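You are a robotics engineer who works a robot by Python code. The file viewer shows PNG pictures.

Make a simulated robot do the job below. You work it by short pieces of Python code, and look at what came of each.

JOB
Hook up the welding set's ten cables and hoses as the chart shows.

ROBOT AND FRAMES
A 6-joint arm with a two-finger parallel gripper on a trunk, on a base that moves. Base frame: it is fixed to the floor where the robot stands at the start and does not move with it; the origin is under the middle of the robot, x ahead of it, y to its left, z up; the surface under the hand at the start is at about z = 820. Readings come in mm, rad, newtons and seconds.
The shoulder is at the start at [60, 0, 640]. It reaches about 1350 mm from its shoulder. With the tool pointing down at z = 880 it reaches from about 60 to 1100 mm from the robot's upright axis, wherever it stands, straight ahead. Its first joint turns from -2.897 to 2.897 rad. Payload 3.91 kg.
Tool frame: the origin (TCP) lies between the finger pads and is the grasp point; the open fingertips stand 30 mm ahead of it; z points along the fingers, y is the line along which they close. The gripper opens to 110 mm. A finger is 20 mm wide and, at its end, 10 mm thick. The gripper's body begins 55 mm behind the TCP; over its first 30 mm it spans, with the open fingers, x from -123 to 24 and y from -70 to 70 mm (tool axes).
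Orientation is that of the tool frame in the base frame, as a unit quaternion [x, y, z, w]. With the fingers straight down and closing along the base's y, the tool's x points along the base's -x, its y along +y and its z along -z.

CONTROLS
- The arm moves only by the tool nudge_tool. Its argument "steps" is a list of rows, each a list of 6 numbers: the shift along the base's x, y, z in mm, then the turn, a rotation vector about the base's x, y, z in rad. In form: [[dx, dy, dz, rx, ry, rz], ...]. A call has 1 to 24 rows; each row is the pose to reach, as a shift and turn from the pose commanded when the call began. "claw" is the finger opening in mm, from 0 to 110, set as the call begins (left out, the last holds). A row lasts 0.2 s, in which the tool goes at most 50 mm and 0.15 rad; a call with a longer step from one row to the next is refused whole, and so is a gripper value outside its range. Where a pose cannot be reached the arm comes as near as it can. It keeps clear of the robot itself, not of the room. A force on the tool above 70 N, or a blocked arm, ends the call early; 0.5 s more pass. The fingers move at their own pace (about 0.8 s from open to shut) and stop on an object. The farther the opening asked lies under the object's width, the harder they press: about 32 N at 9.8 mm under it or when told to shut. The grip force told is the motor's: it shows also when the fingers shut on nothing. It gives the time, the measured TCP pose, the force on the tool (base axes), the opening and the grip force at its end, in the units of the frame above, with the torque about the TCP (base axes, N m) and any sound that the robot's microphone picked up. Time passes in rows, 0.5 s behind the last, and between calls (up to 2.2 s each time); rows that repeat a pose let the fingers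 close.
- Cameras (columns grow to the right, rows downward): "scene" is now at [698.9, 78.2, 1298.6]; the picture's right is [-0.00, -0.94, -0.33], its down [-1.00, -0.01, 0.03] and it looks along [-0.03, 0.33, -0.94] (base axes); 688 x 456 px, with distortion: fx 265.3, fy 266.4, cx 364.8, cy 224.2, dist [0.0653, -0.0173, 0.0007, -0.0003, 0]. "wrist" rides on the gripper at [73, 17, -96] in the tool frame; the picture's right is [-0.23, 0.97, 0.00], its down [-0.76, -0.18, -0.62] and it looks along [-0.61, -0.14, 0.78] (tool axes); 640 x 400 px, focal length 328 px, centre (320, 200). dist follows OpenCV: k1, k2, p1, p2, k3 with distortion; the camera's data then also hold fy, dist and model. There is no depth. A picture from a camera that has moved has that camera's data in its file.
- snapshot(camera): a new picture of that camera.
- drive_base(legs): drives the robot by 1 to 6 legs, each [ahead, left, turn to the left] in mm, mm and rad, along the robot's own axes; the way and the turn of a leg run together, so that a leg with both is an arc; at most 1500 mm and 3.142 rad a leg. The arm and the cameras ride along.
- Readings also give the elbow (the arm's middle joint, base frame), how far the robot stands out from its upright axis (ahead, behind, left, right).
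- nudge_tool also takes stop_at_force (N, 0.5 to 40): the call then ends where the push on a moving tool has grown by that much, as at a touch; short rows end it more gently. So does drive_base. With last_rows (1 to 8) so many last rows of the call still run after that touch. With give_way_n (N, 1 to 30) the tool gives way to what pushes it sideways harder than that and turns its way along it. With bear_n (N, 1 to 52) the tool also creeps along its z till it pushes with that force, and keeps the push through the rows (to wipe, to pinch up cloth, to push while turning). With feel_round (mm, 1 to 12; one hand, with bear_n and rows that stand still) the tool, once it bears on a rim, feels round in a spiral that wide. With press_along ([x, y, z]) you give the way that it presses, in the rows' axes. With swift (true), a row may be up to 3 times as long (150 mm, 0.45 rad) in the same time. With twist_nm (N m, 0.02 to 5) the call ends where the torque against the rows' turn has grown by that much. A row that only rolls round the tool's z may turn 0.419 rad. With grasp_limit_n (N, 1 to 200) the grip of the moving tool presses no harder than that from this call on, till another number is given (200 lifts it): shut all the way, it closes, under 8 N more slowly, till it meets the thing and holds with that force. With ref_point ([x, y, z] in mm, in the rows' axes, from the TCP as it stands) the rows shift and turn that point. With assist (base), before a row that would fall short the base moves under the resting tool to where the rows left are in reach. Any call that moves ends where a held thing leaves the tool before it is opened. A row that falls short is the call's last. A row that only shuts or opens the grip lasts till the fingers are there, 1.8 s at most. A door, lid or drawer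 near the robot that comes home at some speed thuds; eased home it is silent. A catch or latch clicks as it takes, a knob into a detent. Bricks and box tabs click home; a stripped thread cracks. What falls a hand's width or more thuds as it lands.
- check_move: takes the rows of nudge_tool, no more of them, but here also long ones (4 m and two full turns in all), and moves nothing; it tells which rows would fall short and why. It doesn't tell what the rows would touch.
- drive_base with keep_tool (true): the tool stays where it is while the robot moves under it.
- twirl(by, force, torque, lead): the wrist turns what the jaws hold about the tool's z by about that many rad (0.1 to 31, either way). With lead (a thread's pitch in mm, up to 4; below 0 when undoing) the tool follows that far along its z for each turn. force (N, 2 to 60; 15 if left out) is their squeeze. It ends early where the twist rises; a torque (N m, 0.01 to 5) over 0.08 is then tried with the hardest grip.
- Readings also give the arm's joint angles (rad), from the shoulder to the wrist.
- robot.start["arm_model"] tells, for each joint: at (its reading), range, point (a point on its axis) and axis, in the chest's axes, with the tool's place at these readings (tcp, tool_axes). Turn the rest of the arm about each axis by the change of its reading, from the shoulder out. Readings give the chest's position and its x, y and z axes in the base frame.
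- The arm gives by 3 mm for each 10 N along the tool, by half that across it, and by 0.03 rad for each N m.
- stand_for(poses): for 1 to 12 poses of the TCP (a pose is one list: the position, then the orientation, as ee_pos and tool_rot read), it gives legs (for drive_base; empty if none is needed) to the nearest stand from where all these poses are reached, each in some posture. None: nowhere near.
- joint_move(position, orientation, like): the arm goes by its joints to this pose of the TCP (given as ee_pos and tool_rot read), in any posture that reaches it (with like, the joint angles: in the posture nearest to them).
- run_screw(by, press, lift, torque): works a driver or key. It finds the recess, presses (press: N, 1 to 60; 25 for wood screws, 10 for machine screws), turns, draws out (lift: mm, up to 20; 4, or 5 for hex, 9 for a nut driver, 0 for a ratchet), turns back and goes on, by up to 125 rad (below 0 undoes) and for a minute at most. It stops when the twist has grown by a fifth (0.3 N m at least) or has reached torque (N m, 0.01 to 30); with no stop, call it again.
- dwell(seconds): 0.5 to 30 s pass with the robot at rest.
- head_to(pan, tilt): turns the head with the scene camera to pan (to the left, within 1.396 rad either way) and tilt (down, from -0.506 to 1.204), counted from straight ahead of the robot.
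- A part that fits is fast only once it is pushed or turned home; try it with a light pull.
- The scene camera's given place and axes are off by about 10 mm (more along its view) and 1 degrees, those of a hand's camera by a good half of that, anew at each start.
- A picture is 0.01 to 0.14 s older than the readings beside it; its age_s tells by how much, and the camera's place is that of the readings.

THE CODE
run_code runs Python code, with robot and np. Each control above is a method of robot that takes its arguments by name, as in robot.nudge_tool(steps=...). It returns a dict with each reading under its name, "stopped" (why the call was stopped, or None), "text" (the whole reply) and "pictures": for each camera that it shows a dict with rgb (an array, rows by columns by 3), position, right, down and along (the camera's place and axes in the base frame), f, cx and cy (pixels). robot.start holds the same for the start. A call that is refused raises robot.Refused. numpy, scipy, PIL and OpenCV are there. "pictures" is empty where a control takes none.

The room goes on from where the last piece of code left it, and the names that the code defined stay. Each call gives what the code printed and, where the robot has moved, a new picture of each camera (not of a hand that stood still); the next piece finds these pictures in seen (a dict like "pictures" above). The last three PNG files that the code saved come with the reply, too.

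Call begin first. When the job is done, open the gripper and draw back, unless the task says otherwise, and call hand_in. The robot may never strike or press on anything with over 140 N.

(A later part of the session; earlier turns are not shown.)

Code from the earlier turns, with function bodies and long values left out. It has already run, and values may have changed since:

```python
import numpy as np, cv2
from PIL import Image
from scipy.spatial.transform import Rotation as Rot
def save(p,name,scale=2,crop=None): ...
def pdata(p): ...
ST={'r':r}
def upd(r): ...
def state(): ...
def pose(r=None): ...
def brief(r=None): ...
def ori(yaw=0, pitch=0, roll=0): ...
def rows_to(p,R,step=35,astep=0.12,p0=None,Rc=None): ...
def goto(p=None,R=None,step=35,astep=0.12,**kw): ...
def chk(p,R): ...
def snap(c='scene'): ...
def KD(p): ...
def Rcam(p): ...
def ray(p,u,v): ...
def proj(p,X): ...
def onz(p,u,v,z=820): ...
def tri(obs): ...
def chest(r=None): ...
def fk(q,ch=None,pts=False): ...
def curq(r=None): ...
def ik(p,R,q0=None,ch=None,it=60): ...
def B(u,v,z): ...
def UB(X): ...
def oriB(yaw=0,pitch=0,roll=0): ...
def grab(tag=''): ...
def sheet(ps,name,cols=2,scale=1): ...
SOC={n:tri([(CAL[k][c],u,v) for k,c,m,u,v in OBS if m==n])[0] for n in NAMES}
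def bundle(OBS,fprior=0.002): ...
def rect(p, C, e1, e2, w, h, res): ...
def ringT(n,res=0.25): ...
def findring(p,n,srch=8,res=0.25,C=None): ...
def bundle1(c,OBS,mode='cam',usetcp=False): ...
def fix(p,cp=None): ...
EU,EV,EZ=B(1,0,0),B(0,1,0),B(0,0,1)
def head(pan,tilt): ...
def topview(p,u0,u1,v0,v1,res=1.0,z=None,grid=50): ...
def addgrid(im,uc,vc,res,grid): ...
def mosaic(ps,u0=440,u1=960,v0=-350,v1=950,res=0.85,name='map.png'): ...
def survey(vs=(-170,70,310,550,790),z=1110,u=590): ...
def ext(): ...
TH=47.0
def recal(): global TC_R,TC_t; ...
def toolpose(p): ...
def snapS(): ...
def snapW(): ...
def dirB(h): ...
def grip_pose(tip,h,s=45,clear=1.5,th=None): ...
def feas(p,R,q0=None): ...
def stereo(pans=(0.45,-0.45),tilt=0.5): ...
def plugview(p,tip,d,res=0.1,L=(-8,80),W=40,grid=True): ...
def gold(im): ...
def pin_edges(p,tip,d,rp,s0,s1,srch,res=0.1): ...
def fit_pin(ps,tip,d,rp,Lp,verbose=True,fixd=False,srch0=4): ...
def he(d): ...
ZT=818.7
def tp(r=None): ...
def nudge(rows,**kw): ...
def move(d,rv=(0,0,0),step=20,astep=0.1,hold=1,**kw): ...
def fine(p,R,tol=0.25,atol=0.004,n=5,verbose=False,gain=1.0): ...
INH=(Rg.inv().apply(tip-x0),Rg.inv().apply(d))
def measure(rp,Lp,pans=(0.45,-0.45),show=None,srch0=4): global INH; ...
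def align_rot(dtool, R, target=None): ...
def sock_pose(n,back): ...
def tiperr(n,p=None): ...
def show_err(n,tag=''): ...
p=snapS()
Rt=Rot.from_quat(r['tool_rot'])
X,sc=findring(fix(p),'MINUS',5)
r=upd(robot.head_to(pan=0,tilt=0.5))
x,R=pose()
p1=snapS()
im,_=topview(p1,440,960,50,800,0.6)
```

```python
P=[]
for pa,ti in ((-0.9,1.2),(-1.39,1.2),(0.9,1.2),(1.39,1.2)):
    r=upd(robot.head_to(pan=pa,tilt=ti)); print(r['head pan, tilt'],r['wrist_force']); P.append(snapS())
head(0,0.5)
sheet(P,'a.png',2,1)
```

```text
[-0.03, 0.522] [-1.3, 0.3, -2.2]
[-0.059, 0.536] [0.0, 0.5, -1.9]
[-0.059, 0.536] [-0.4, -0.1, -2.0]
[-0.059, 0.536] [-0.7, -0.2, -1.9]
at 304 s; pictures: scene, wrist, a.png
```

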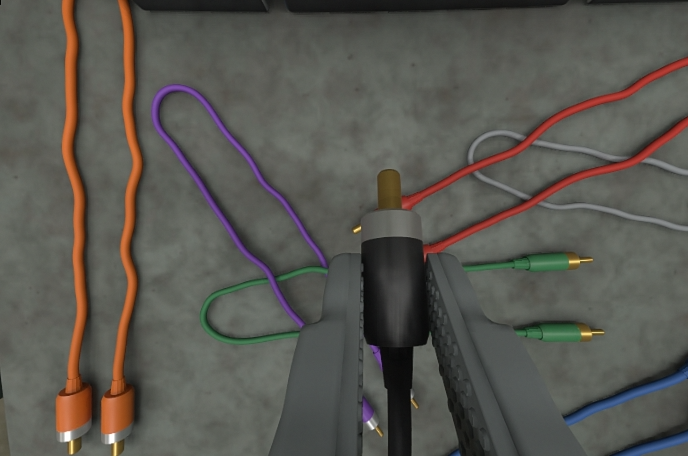

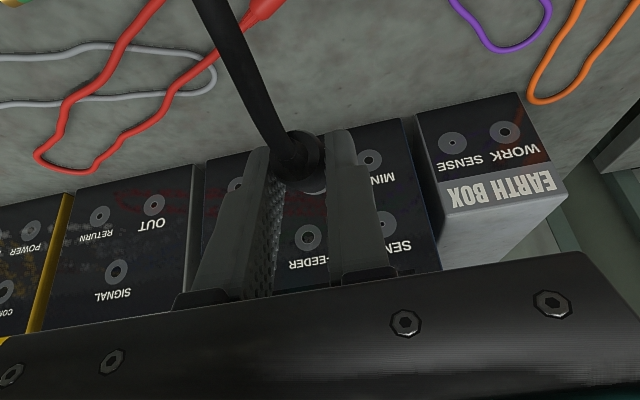

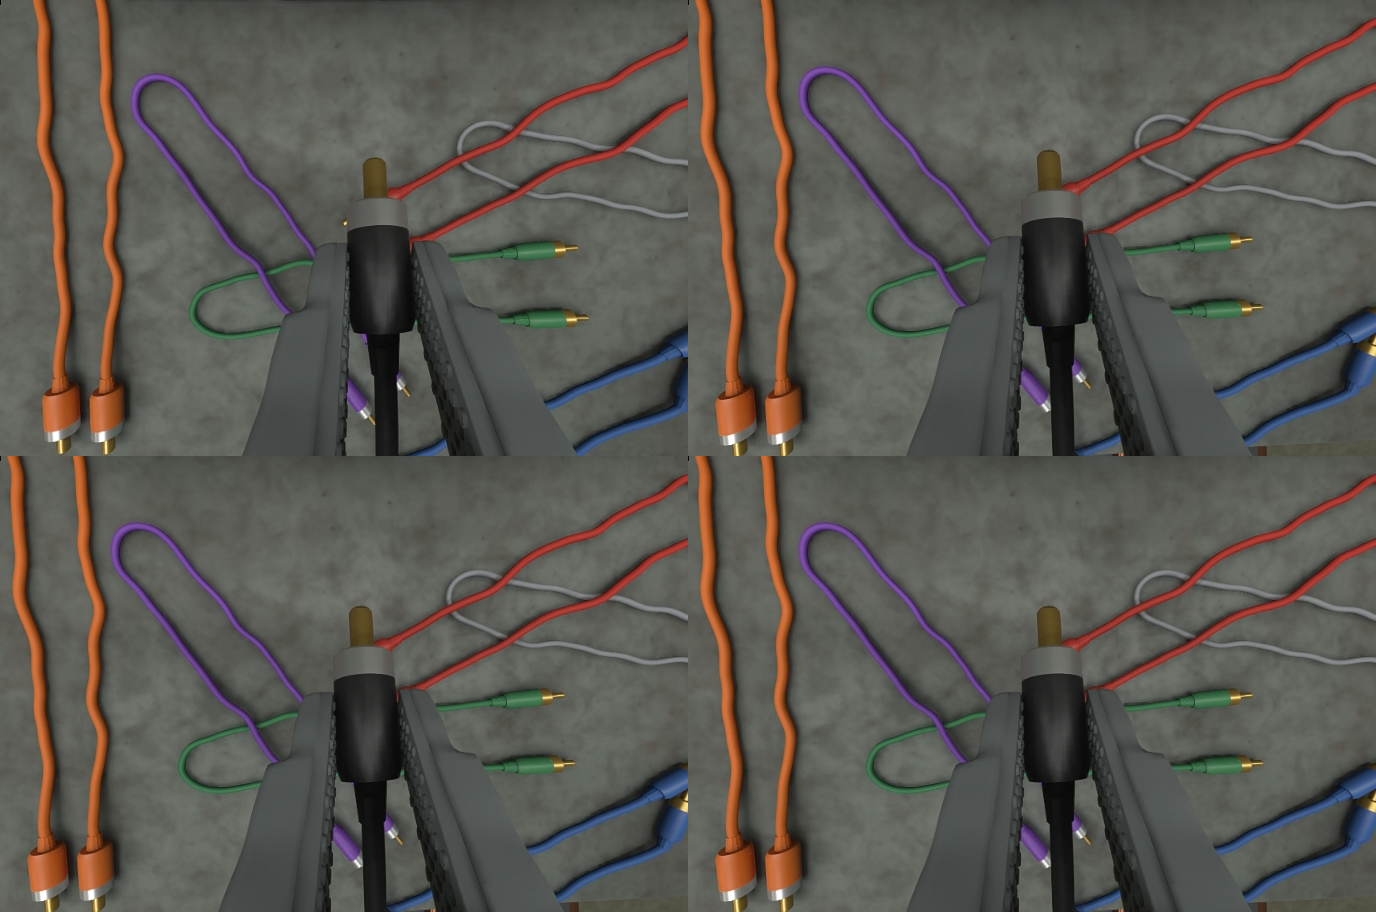

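```python
P=[]
for pa in (-0.8,-1.2,0.8,1.2):
    upd(robot.head_to(pan=pa,tilt=0.45)); r=upd(robot.head_to(pan=pa,tilt=1.0)); print(r['head pan, tilt'],r['wrist_force']); P.append(snapS()); upd(robot.head_to(pan=pa,tilt=0.45))
head(0,0.5)
sheet(P,'a.png',2,1)
```

```text
[-0.799, 0.71] [-0.9, 0.3, -1.7]
[-1.201, 0.855] [-0.5, 0.0, -1.0]
[0.799, 0.71] [0.1, -0.5, -1.4]
[1.201, 0.853] [-0.5, 0.3, -1.4]
at 322 s; pictures: scene, wrist, a.png
```

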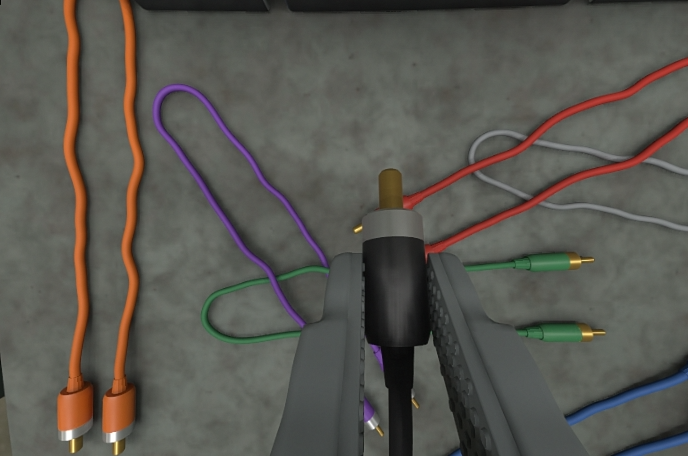

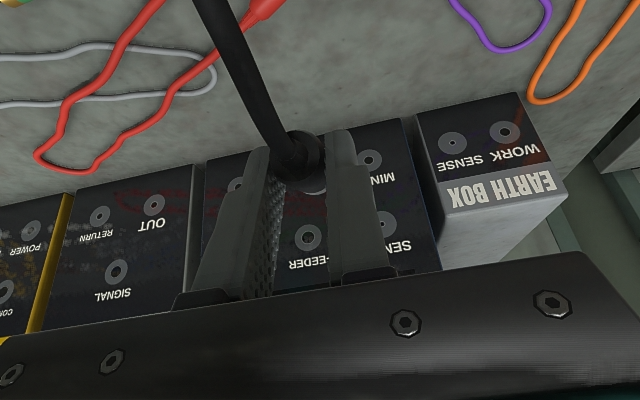

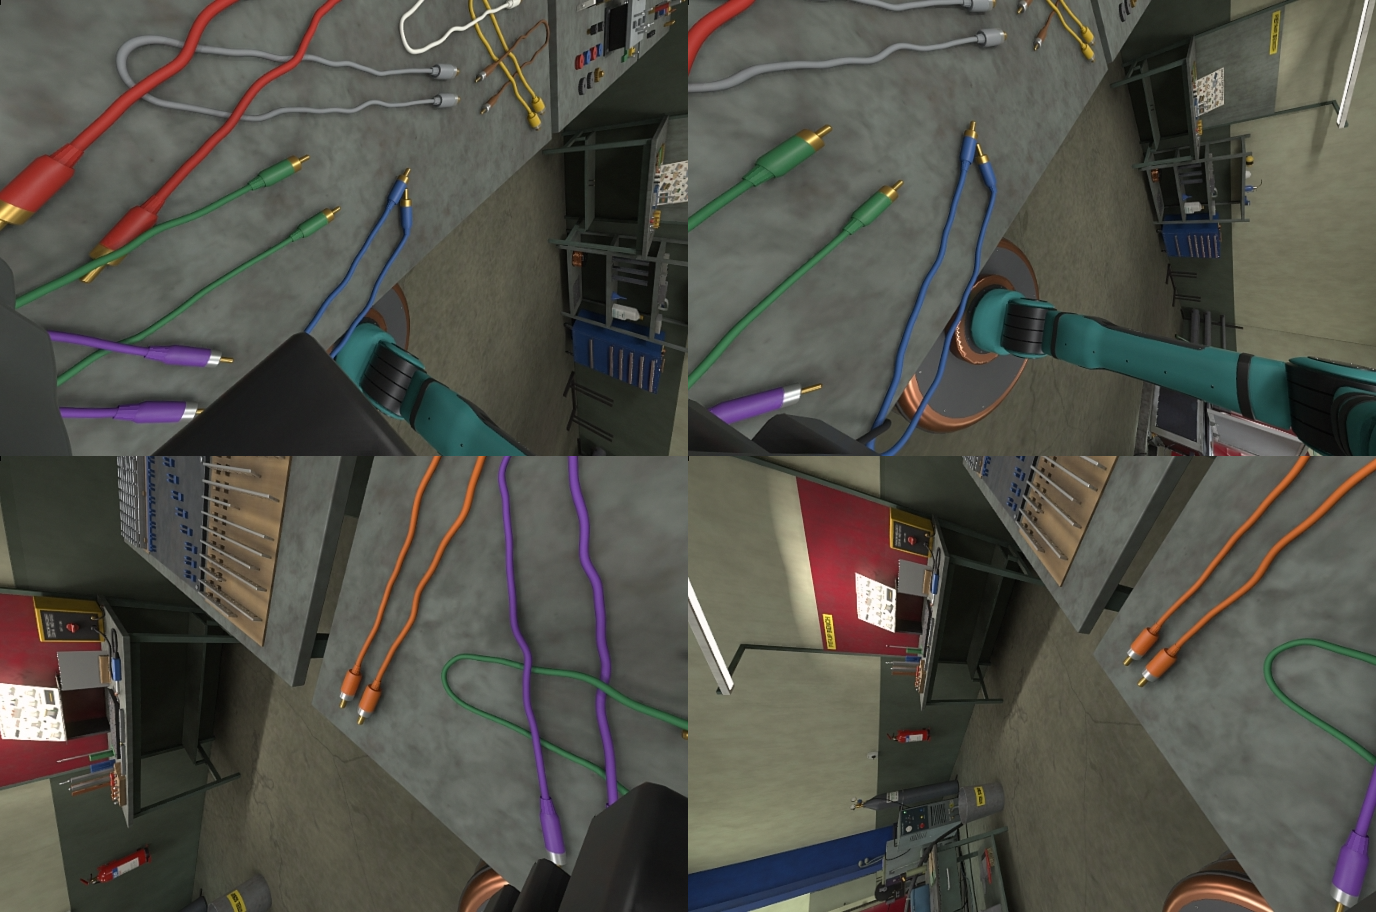

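```python
goto(B(700,600,1040),oriB(-35,0),step=10,astep=0.05); brief()
P=[]
for pa,ti in ((-0.5,0.55),(0.5,0.55)):
    upd(robot.head_to(pan=pa,tilt=0.45)); r=upd(robot.head_to(pan=pa,tilt=ti)); P.append(snapS()); upd(robot.head_to(pan=pa,tilt=0.45))
head(0,0.5)
sheet(P,'a.png',2,1)
```

```text
pos [596.4, 702.6, 1040.7] rot [0.224, 0.975, -0.002, 0.0] F [-0.2, 0.8, -0.7] M [-0.07, -0.08, 0.0] gap 20.7 gf 31.8 stop None q [-0.414, 0.077, 0.0, 1.541, -0.002, 1.524, 1.037] {}
at 335 s; pictures: scene, wrist, a.png
```

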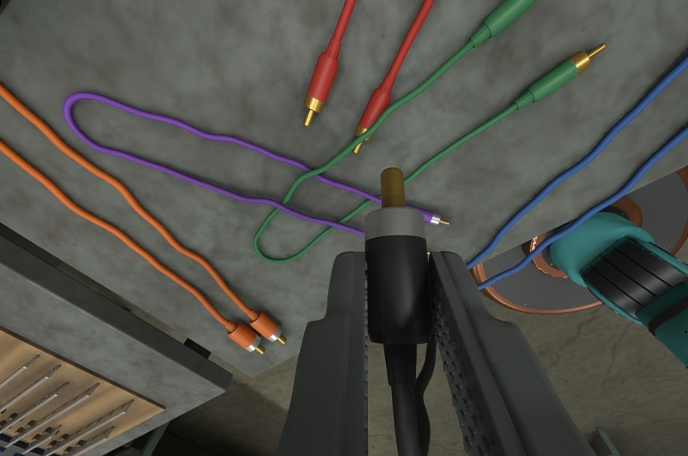

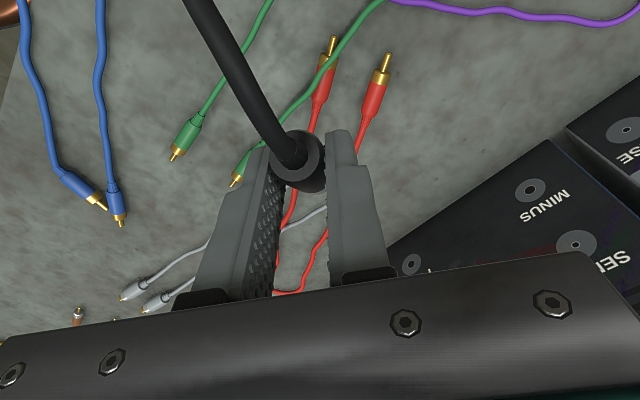

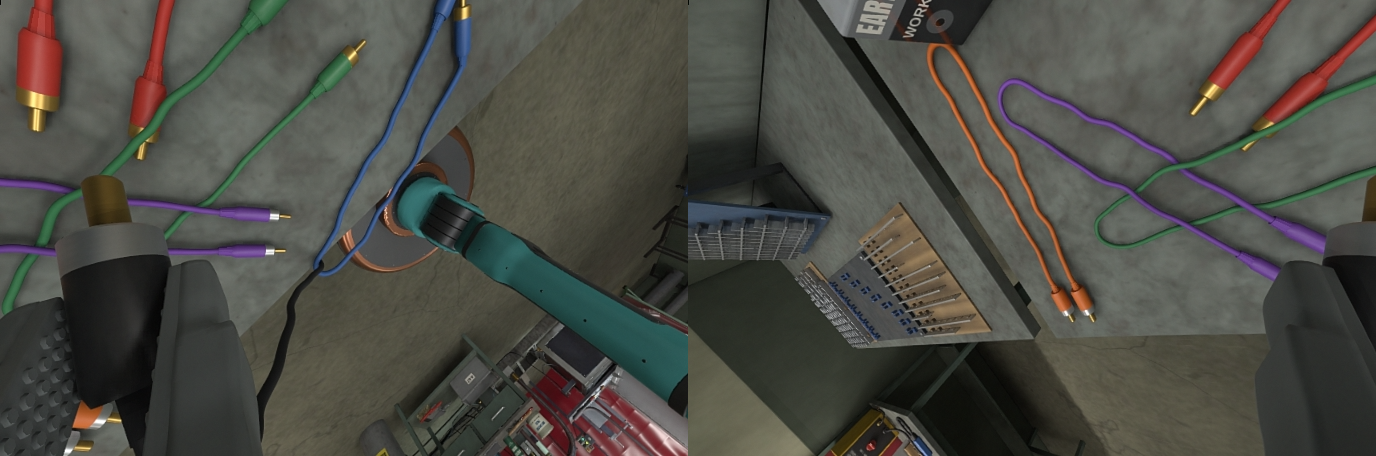

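```python
pa0=P[0]; print(UB(onz(fix(pa0),320,264,ZT+5)),UB(fix(pa0)['position']))
save(pa0,'a.png',5,(250,180,430,330))
goto(B(670,600,1070),oriB(-35,0),step=6,astep=0.05); brief()
upd(robot.head_to(pan=-0.5,tilt=0.45)); r=upd(robot.head_to(pan=-0.5,tilt=0.55)); pb=snapS(); save(pb,'b.png',4,(230,130,480,380))
```

```text
[500.181 605.846 823.7  ] [ 728.285  540.228 1090.207]
pos [568.4, 697.3, 1069.1] rot [0.224, 0.975, -0.001, 0.001] F [-0.4, -0.1, -1.6] M [-0.04, -0.09, 0.05] gap 20.7 gf 32.2 stop None q [-0.433, 0.035, 0.0, 1.538, -0.002, 1.567, 1.056] {}
at 339 s; pictures: scene, wrist, a.png, b.png
```

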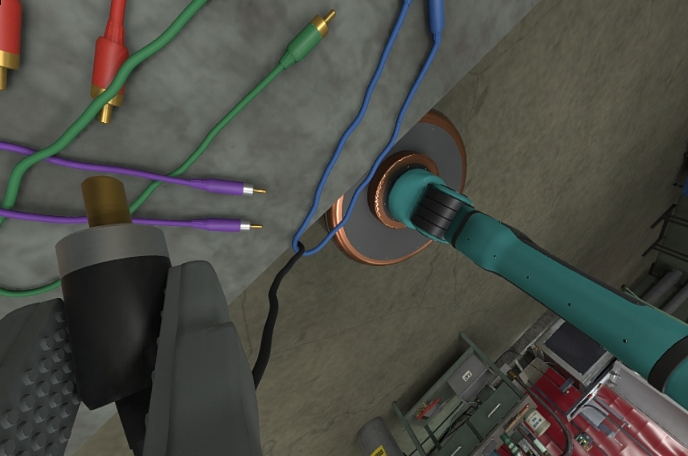

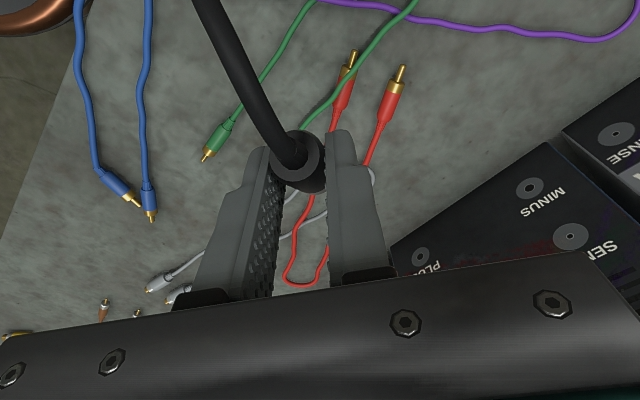

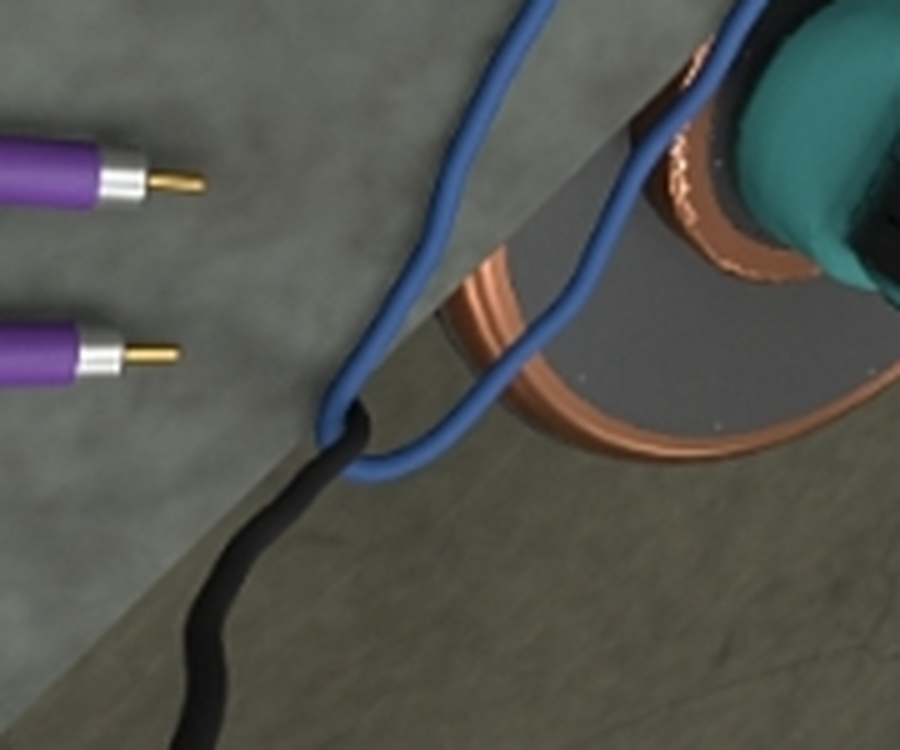

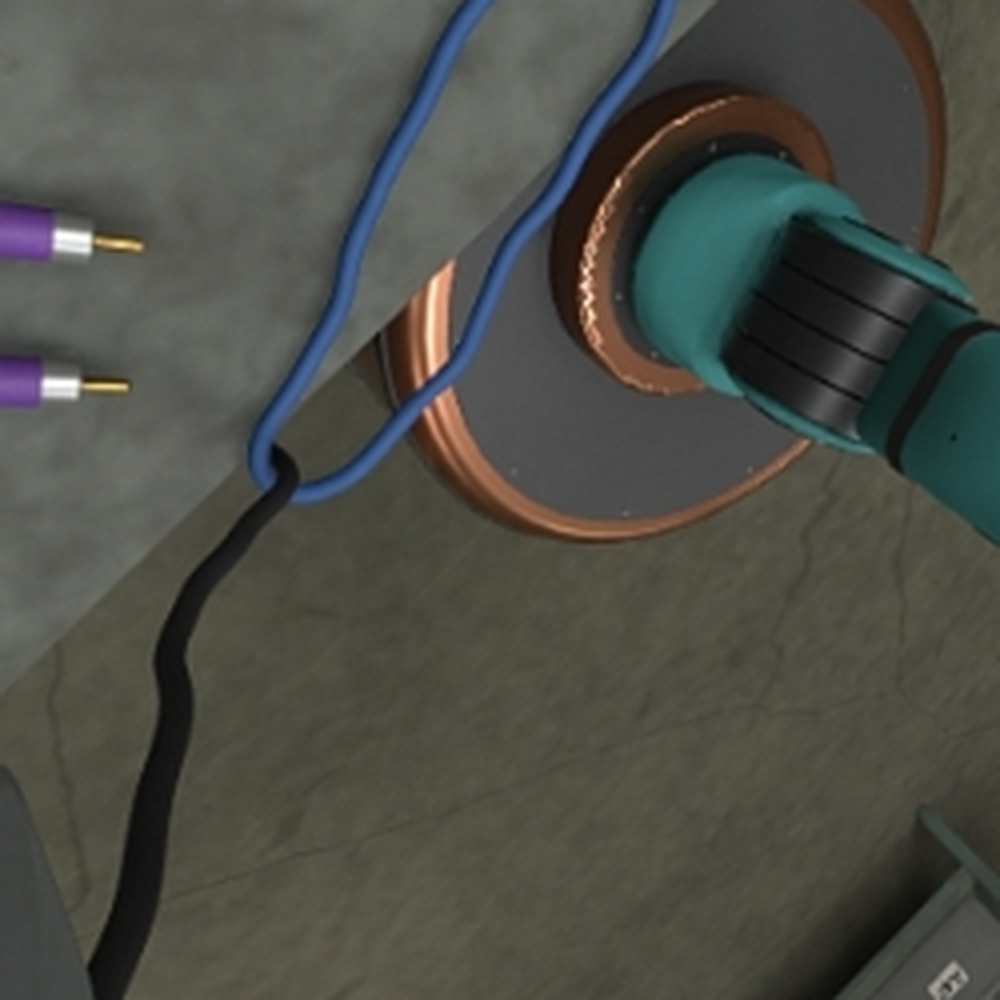

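```python
P=[]
for u,z in ((640,1120),(630,1170),(630,1220)):
    goto(B(u,590,z),oriB(-35,0),step=5,astep=0.05); brief(); P.append(snapS())
sheet([p['rgb'][60:400,180:560] for p in P],'a.png',3,1.35)
```

```text
pos [536.5, 683.6, 1120.7] rot [0.225, 0.974, 0.003, -0.002] F [-0.9, 0.6, -1.3] M [-0.03, -0.11, 0.0] gap 20.7 gf 31.9 stop None q [-0.44, -0.01, 0.0, 1.492, 0.007, 1.655, 1.063] {}
pos [531.6, 683.9, 1169.3] rot [0.224, 0.975, -0.003, 0.0] F [-0.1, -0.4, -1.6] M [-0.04, -0.14, 0.03] gap 20.7 gf 32.6 stop None q [-0.449, 0.0, 0.0, 1.388, -0.003, 1.754, 1.07] {}
pos [528.8, 681.5, 1220.7] rot [0.225, 0.974, 0.001, 0.002] F [-0.8, -0.4, -2.1] M [-0.04, -0.13, -0.02] gap 20.7 gf 32.2 stop None q [-0.447, 0.023, 0.0, 1.265, -0.003, 1.847, 1.066] {}
at 348 s; pictures: scene, wrist, a.png
```

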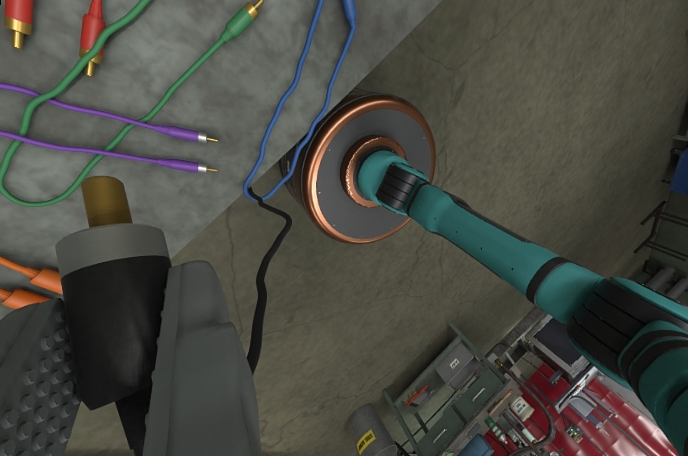

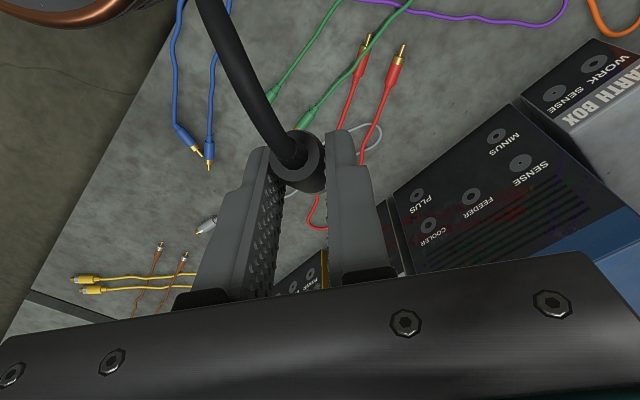

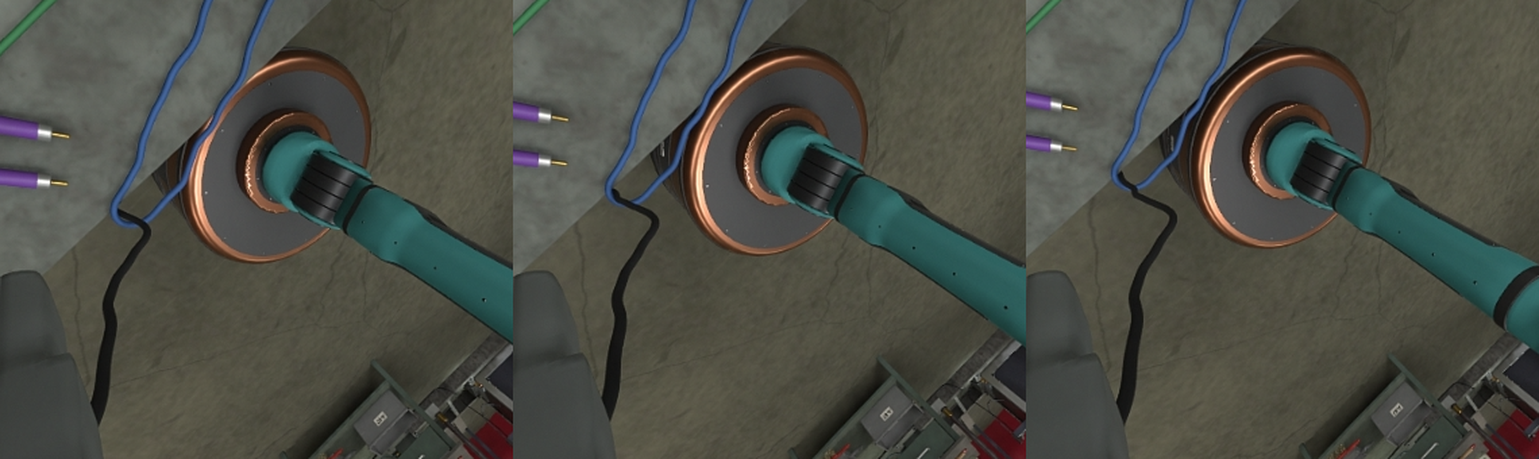

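```python
P=[]
for u,z,th in ((600,1260,8),(580,1300,16),(570,1340,22)):
    goto(B(u,580,z),oriB(-35,th),step=5,astep=0.03); brief(); P.append(snapS())
sheet([p['rgb'][100:440,150:530] for p in P],'a.png',3,1.35)
```

```text
pos [501.8, 666.0, 1258.2] rot [0.223, 0.973, -0.016, 0.065] F [0.8, -0.6, -1.8] M [-0.03, -0.06, 0.0] gap 20.7 gf 31.9 stop None q [-0.496, -0.026, 0.0, 1.248, -0.126, 1.857, 1.077] {}
pos [481.1, 663.6, 1301.9] rot [0.224, 0.964, -0.029, 0.138] F [0.2, -0.8, -1.7] M [-0.05, -0.06, -0.01] gap 20.7 gf 31.8 stop None q [-0.572, -0.047, 0.0, 1.196, -0.274, 1.868, 1.101] {}
pos [471.7, 661.4, 1340.1] rot [0.221, 0.957, -0.045, 0.184] F [-0.4, -0.4, -1.6] M [-0.03, -0.11, 0.0] gap 20.7 gf 32.2 stop None q [-0.621, -0.035, 0.0, 1.117, -0.386, 1.909, 1.087] {}
at 355 s; pictures: scene, wrist, a.png
```

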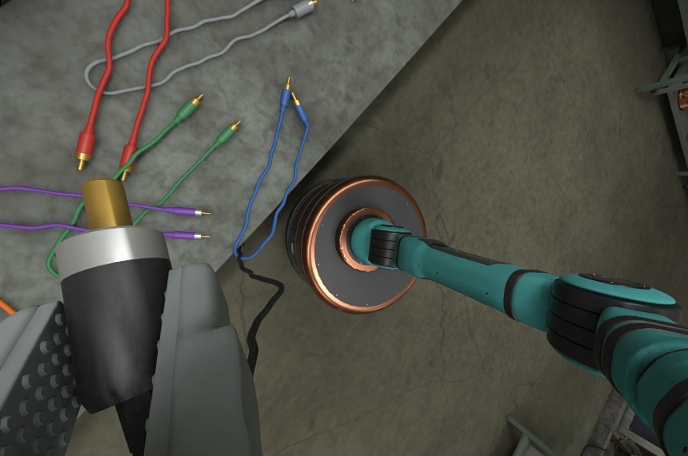

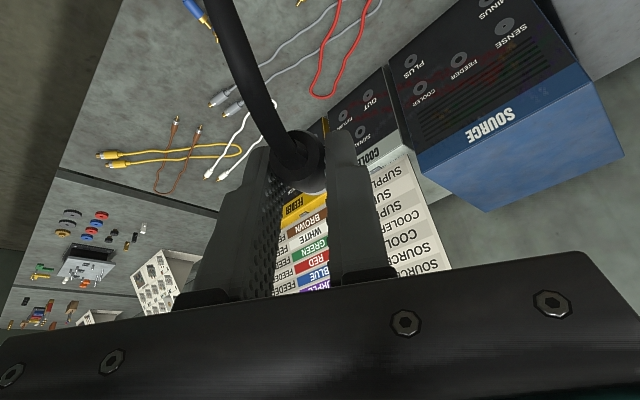

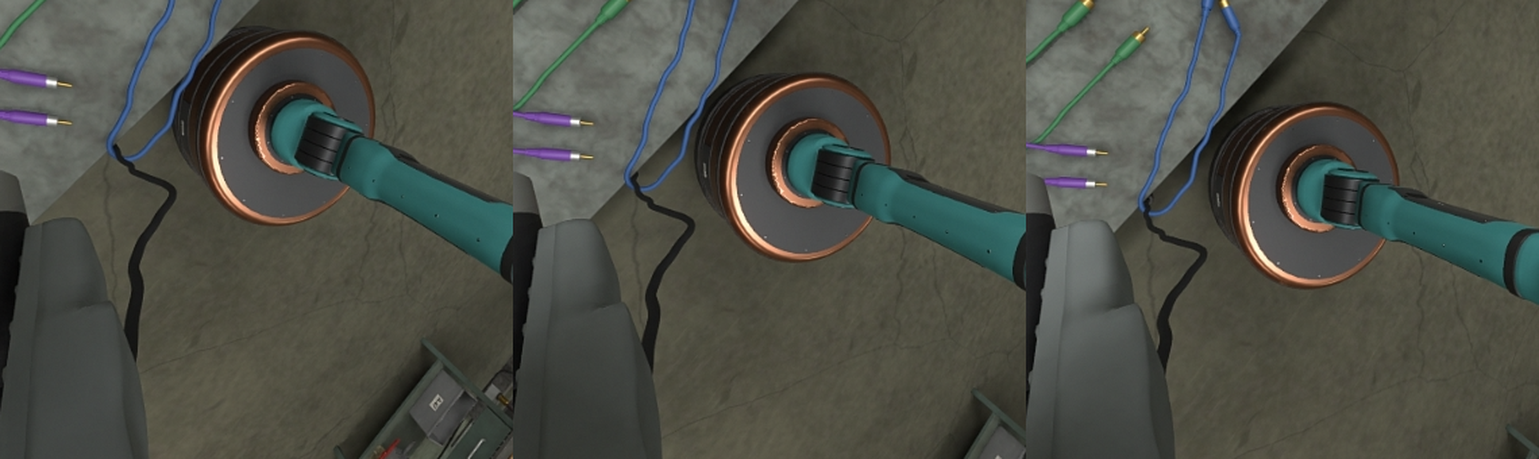

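```python
P=[]
for u,v,z,th in ((560,560,1365,28),(560,555,1400,34),(560,555,1440,40)):
    goto(B(u,v,z),oriB(-35,th),step=4,astep=0.02); brief(); P.append(snapS())
def around(p,X,w=70):
    u,v=proj(fix(p),X)[0].astype(int); im=np.pad(p['rgb'],((300,300),(300,300),(0,0))); return im[v+300-w:v+300+w,u+300-w:u+300+w]
sheet([around(p,B(490,590,820)) for p in P],'a.png',3,3.5)
```

```text
pos [463.0, 641.8, 1365.8] rot [0.217, 0.946, -0.056, 0.236] F [0.1, 1.0, -1.0] M [-0.02, -0.07, 0.01] gap 20.7 gf 32.0 stop None q [-0.642, -0.063, 0.0, 1.11, -0.492, 1.892, 1.056] {}
pos [466.5, 637.6, 1399.0] rot [0.213, 0.932, -0.062, 0.288] F [0.0, 0.1, -1.7] M [-0.03, -0.06, 0.02] gap 20.7 gf 31.9 stop None q [-0.67, -0.051, 0.0, 1.047, -0.604, 1.888, 1.023] {}
pos [465.7, 635.0, 1439.9] rot [0.211, 0.915, -0.077, 0.335] F [0.3, -0.6, -1.6] M [-0.02, -0.07, 0.04] gap 20.7 gf 32.1 stop None q [-0.705, -0.019, 0.0, 0.948, -0.724, 1.908, 0.969] {}
at 363 s; pictures: scene, wrist, a.png
```

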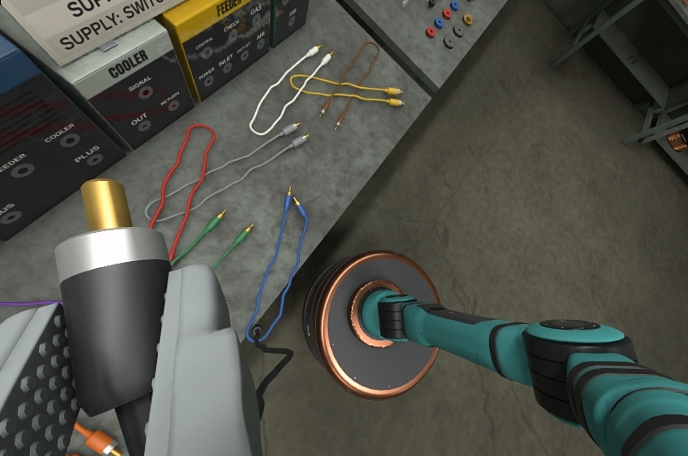

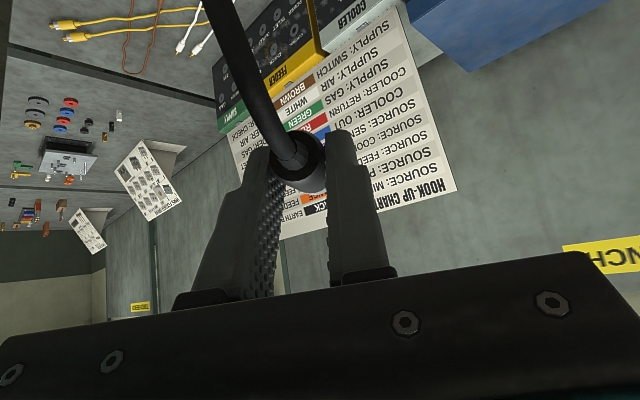

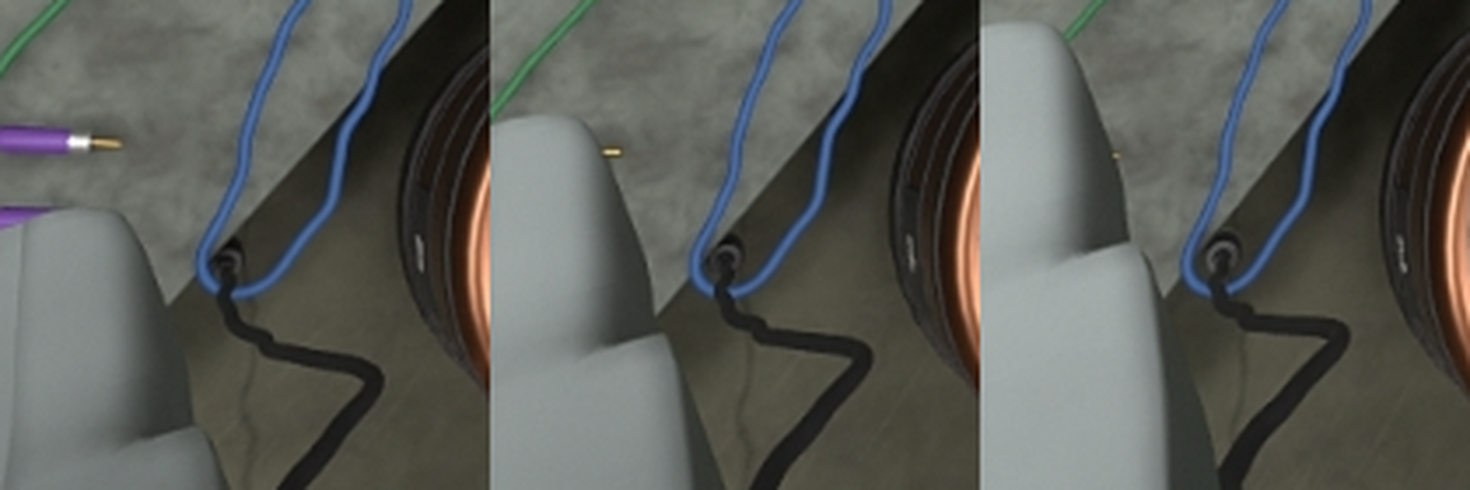

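```python
print(feas(B(560,555,1510),oriB(-30,50)))
goto(B(565,555,1510),oriB(-35,50),step=4,astep=0.02); brief(); p1=snapS()
head(-0.95,0.65); p2=snapS(); head(-0.5,0.55)
sheet([around(p,B(490,590,870)) for p in (p1,p2)],'a.png',2,5); print([proj(fix(p),B(490,590,870))[0].astype(int) for p in (p1,p2)])
```

```text
(True, array([-0.749,  0.036,  0.773, -0.873,  1.862,  0.81 ]))
pos [471.1, 637.3, 1511.0] rot [0.206, 0.884, -0.095, 0.41] F [-0.7, -0.4, -2.0] M [0.0, -0.06, -0.03] gap 20.7 gf 31.5 stop None q [-0.75, 0.073, 0.0, 0.717, -0.925, 1.925, 0.843] {}
[array([274, 375]), array([174, 398])]
at 371 s; pictures: scene, wrist, a.png
```

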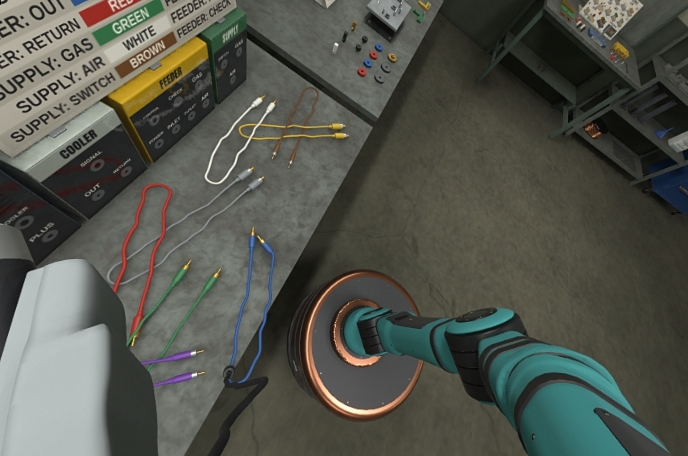

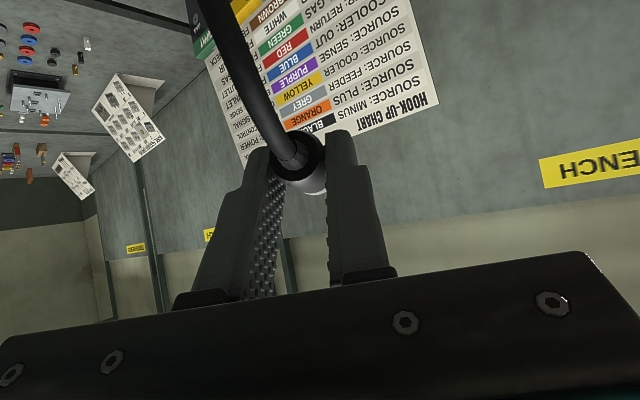

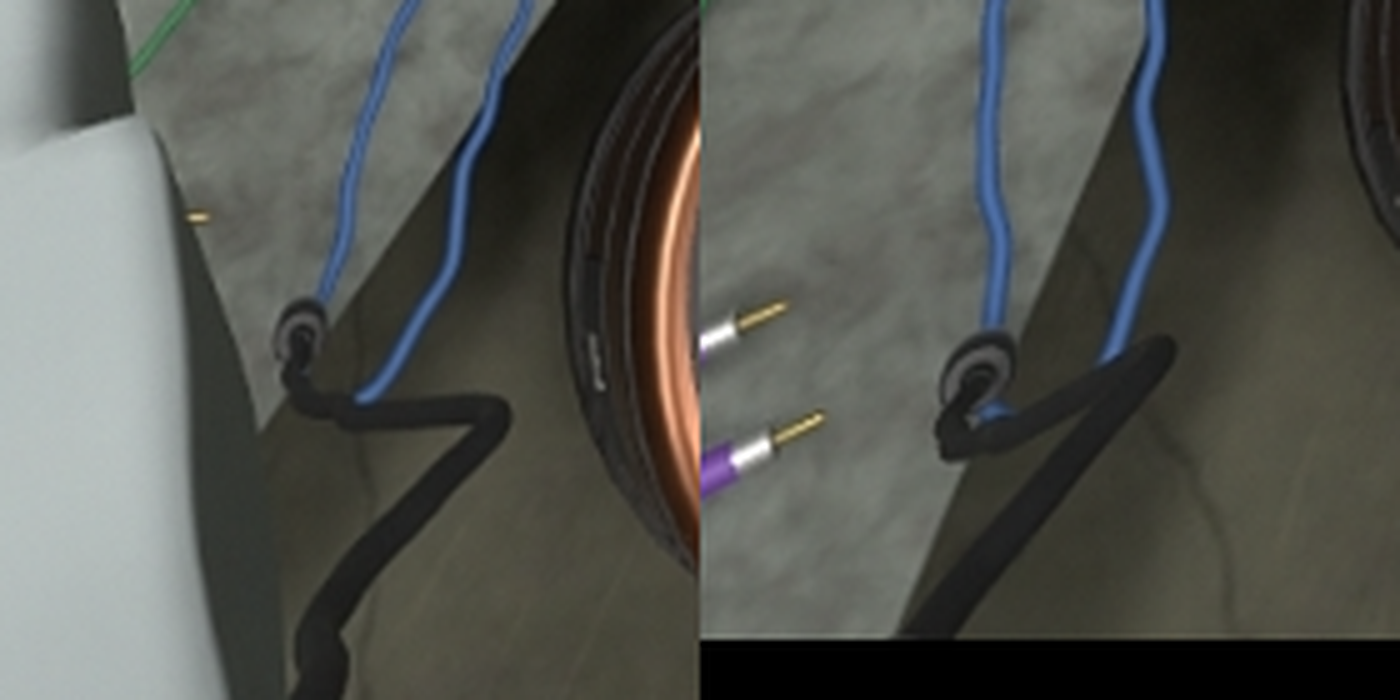

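```python
X,e=tri([(fix(p1),264.2,371),(fix(p2),159.6,403)]); print(UB(X),e)
X,e=tri([(fix(p1),204+495/5,305+412/5),(fix(p2),104+465/5,328+350/5)]); print('kink',UB(X),e)
for u,v,z,y in ((700,630,1510,-20),(800,690,1500,0),(850,700,1480,0),(850,700,1450,0)):
    print(u,v,z,feas(B(u,v,z),oriB(y,55)),feas(B(u,v,z),oriB(y,65)))
```

```text
[511.132 603.016 797.211] [1.4461736259366496, 1.643209648612591]
kink [ 478.243  556.735 1191.633] [1.0156801976631482, 1.1144204627633438]
700 630 1510 (True, array([-0.672,  0.305,  0.432, -0.789,  1.714,  0.623])) (True, array([-0.701,  0.181,  0.704, -0.915,  1.496,  0.745]))
800 690 1500 (False, array([-0.585,  0.447,  0.26 , -0.47 ,  1.566,  0.374])) (True, array([-0.602,  0.342,  0.486, -0.57 ,  1.308,  0.455]))
850 700 1480 (False, array([-0.556,  0.48 ,  0.28 , -0.445,  1.509,  0.38 ])) (True, array([-0.571,  0.452,  0.35 , -0.54 ,  1.318,  0.421]))
850 700 1450 (False, array([-0.556,  0.476,  0.319, -0.454,  1.478,  0.396])) (True, array([-0.571,  0.34 ,  0.616, -0.566,  1.187,  0.506]))
at 371 s; pictures: none, as the robot has not moved
```

```python
print(feas(B(600,570,1550),oriB(-30,62)))
goto(B(570,555,1550),oriB(-35,62),step=4,astep=0.02); brief(); head(-0.95,0.65); p1=snapS()
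goto(B(640,590,1545),oriB(-30,62),step=5,astep=0.02); brief(); p2=snapS()
sheet([p['rgb'][200:456,0:380] for p in (p1,p2)],'a.png',2,2)
```

```text
(True, array([-0.762,  0.114,  0.662, -1.039,  1.74 ,  0.754]))
pos [476.5, 638.0, 1548.4] rot [0.192, 0.836, -0.115, 0.5] F [0.6, 0.2, -2.2] M [0.0, -0.03, 0.0] gap 20.7 gf 31.9 stop None q [-0.798, 0.072, 0.0, 0.717, -1.112, 1.808, 0.808] {}
pos [539.2, 685.4, 1544.1] rot [0.154, 0.843, -0.097, 0.506] F [0.1, 0.2, -1.2] M [-0.01, 0.02, 0.01] gap 20.7 gf 32.0 stop None q [-0.74, 0.197, 0.0, 0.557, -1.031, 1.737, 0.723] {}
at 379 s; pictures: scene, wrist, a.png
```

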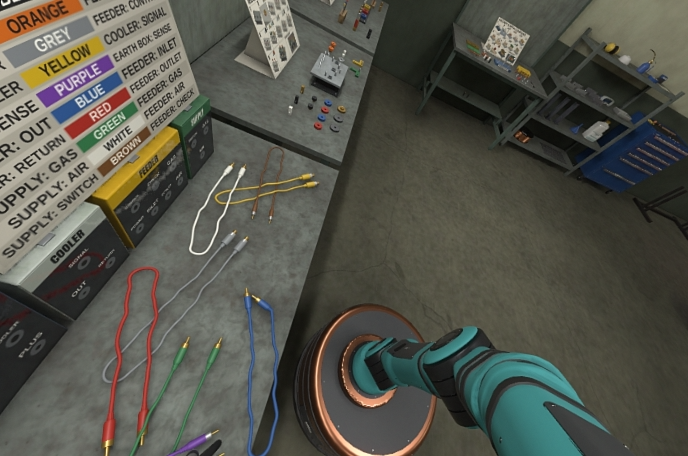

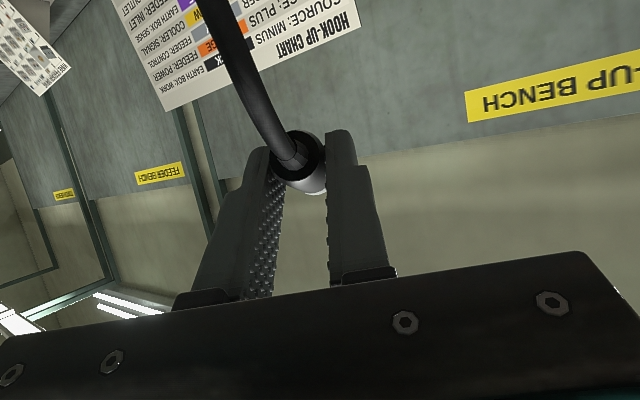

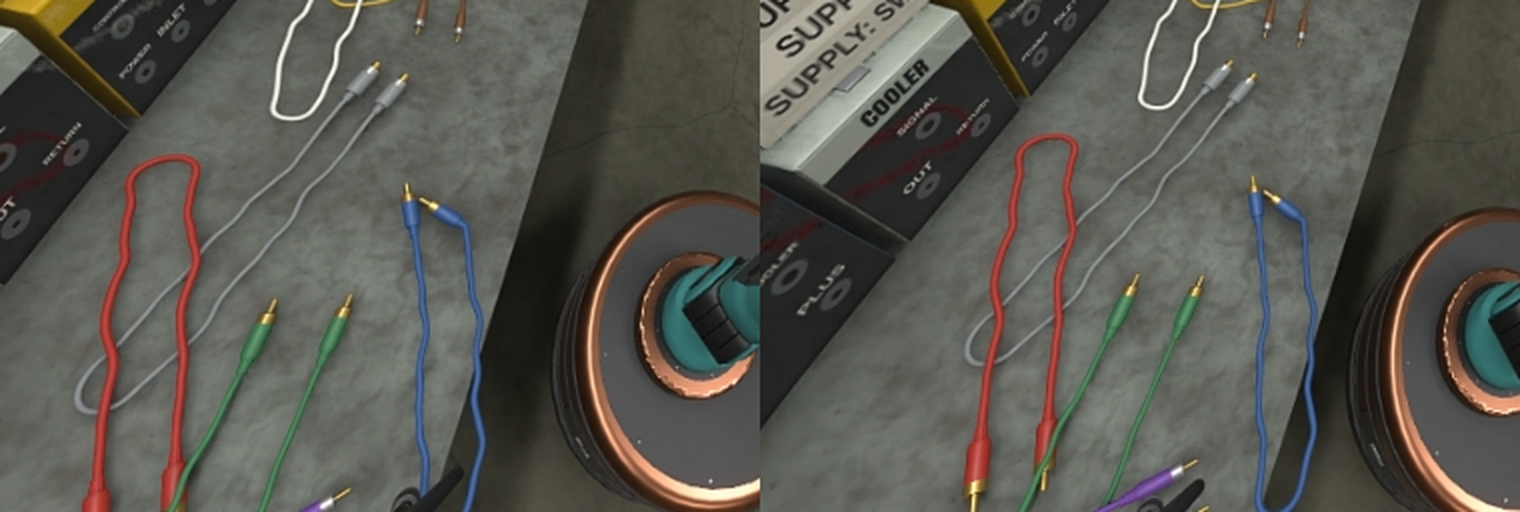

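```python
def chest_at(du,dv=0):
    c,C=chest(); return c+B(du,dv,0),C
for du,dv in ((0,0),(100,0),(100,150)):
    for u,v,z,y,th in ((880,660,1500,-45,65),(880,660,1440,-45,60),(800,660,1300,-60,45),(700,660,1150,-60,30)):
        q,e=ik(B(u,v,z),oriB(y,th),ch=chest_at(du,dv)); print(du,dv,u,z,round(e,3),q)
```

```text
0 0 880 1500 0.299 [-0.609  0.71  -0.043 -1.133  1.828  0.697]
0 0 880 1440 0.197 [-0.599  0.697  0.035 -1.063  1.856  0.767]
0 0 800 1300 0.0 [-0.619  0.44   0.66  -0.866  1.968  1.293]
0 0 700 1150 0.0 [-0.644  0.157  1.296 -0.526  1.737  1.626]
100 0 880 1500 0.131 [-0.692  0.659 -0.043 -1.229  1.888  0.657]
100 0 880 1440 0.01 [-0.68   0.593  0.144 -1.138  1.892  0.783]
100 0 800 1300 0.0 [-0.705  0.248  0.95  -0.849  1.964  1.429]
100 0 700 1150 0.0 [-0.745  0.022  1.455 -0.518  1.766  1.727]
100 150 880 1500 0.0 [-0.505  0.351  0.47  -1.073  1.683  0.79 ]
100 150 880 1440 0.0 [-0.492  0.241  0.75  -0.985  1.643  0.937]
100 150 800 1300 0.0 [-0.514  0.076  1.17  -0.811  1.799  1.339]
100 150 700 1150 0.0 [-0.529 -0.132  1.614 -0.524  1.655  1.541]
at 379 s; pictures: none, as the robot has not moved
```

```python
head(-0.5,0.5)
r=upd(robot.drive_base(legs=[[90,160,0]],keep_tool=True)); brief(); print(r['robot x, y, heading'],r['stopped'])
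goto(B(870,655,1520),oriB(-45,65),step=8,astep=0.02); brief()
robot.dwell(seconds=2)
```

```text
pos [537.0, 685.9, 1545.4] rot [0.155, 0.843, -0.095, 0.506] F [-0.5, 0.2, -1.5] M [0.01, -0.04, -0.03] gap 20.7 gf 31.9 stop None q [-0.567, -0.133, 0.0, 0.949, -0.911, 1.6, 0.705] {}
[57.8, 519.2, 0.168] None
pos [756.8, 783.6, 1520.5] rot [0.26, 0.802, -0.168, 0.51] F [-0.8, 0.3, -1.2] M [-0.03, 0.0, 0.02] gap 20.7 gf 31.6 stop None q [-0.475, 0.471, 0.0, 0.18, -1.079, 1.749, 0.63] {}
at 397 s; pictures: scene, wrist
```

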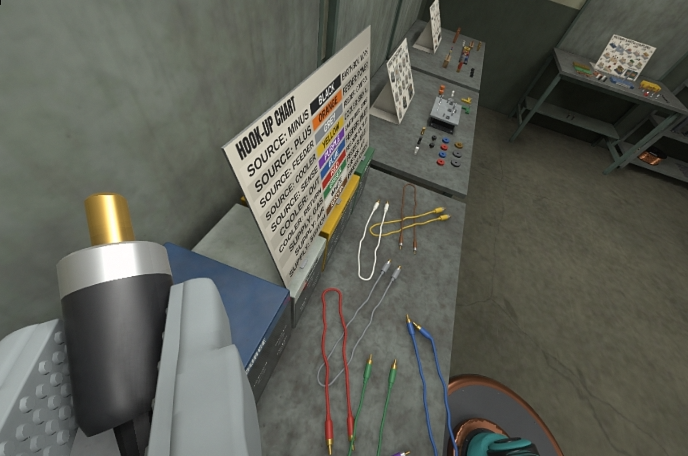

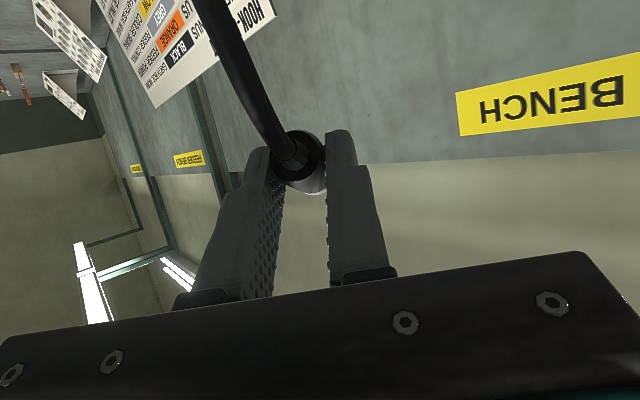

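```python
P=[]
for u,v,z,y,th in ((875,655,1460,-45,60),(860,660,1410,-45,55),(820,670,1340,-45,45),(770,670,1270,-45,35)):
    goto(B(u,v,z),oriB(y,th),step=6,astep=0.03); brief()
head(-0.8,0.68); p1=snapS(); head(0,0.5); head(0.8,0.68); p2=snapS(); head(0,0.5)
sheet([p1,p2],'a.png',2,1)
```

```text
pos [762.0, 783.6, 1458.2] rot [0.268, 0.826, -0.152, 0.472] F [0.2, 0.3, -2.4] M [0.0, -0.04, 0.01] gap 20.7 gf 31.9 stop None q [-0.456, 0.272, 0.0, 0.649, -0.963, 1.66, 0.866] {}
pos [744.9, 786.9, 1410.0] rot [0.274, 0.843, -0.142, 0.441] F [0.6, 0.8, -0.5] M [0.02, 0.0, 0.02] gap 20.7 gf 32.2 stop None q [-0.464, 0.185, 0.0, 0.859, -0.901, 1.641, 0.976] {}
pos [704.2, 791.0, 1339.4] rot [0.286, 0.879, -0.119, 0.363] F [-0.3, 0.3, -0.9] M [-0.07, 0.02, -0.02] gap 20.7 gf 31.8 stop None q [-0.473, 0.089, 0.0, 1.068, -0.745, 1.662, 1.075] {}
pos [654.9, 782.4, 1272.1] rot [0.294, 0.906, -0.095, 0.288] F [0.2, 0.6, -1.5] M [-0.03, 0.0, 0.05] gap 20.7 gf 32.1 stop None q [-0.469, -0.016, 0.0, 1.283, -0.586, 1.651, 1.15] {}
at 415 s; pictures: scene, wrist, a.png
```

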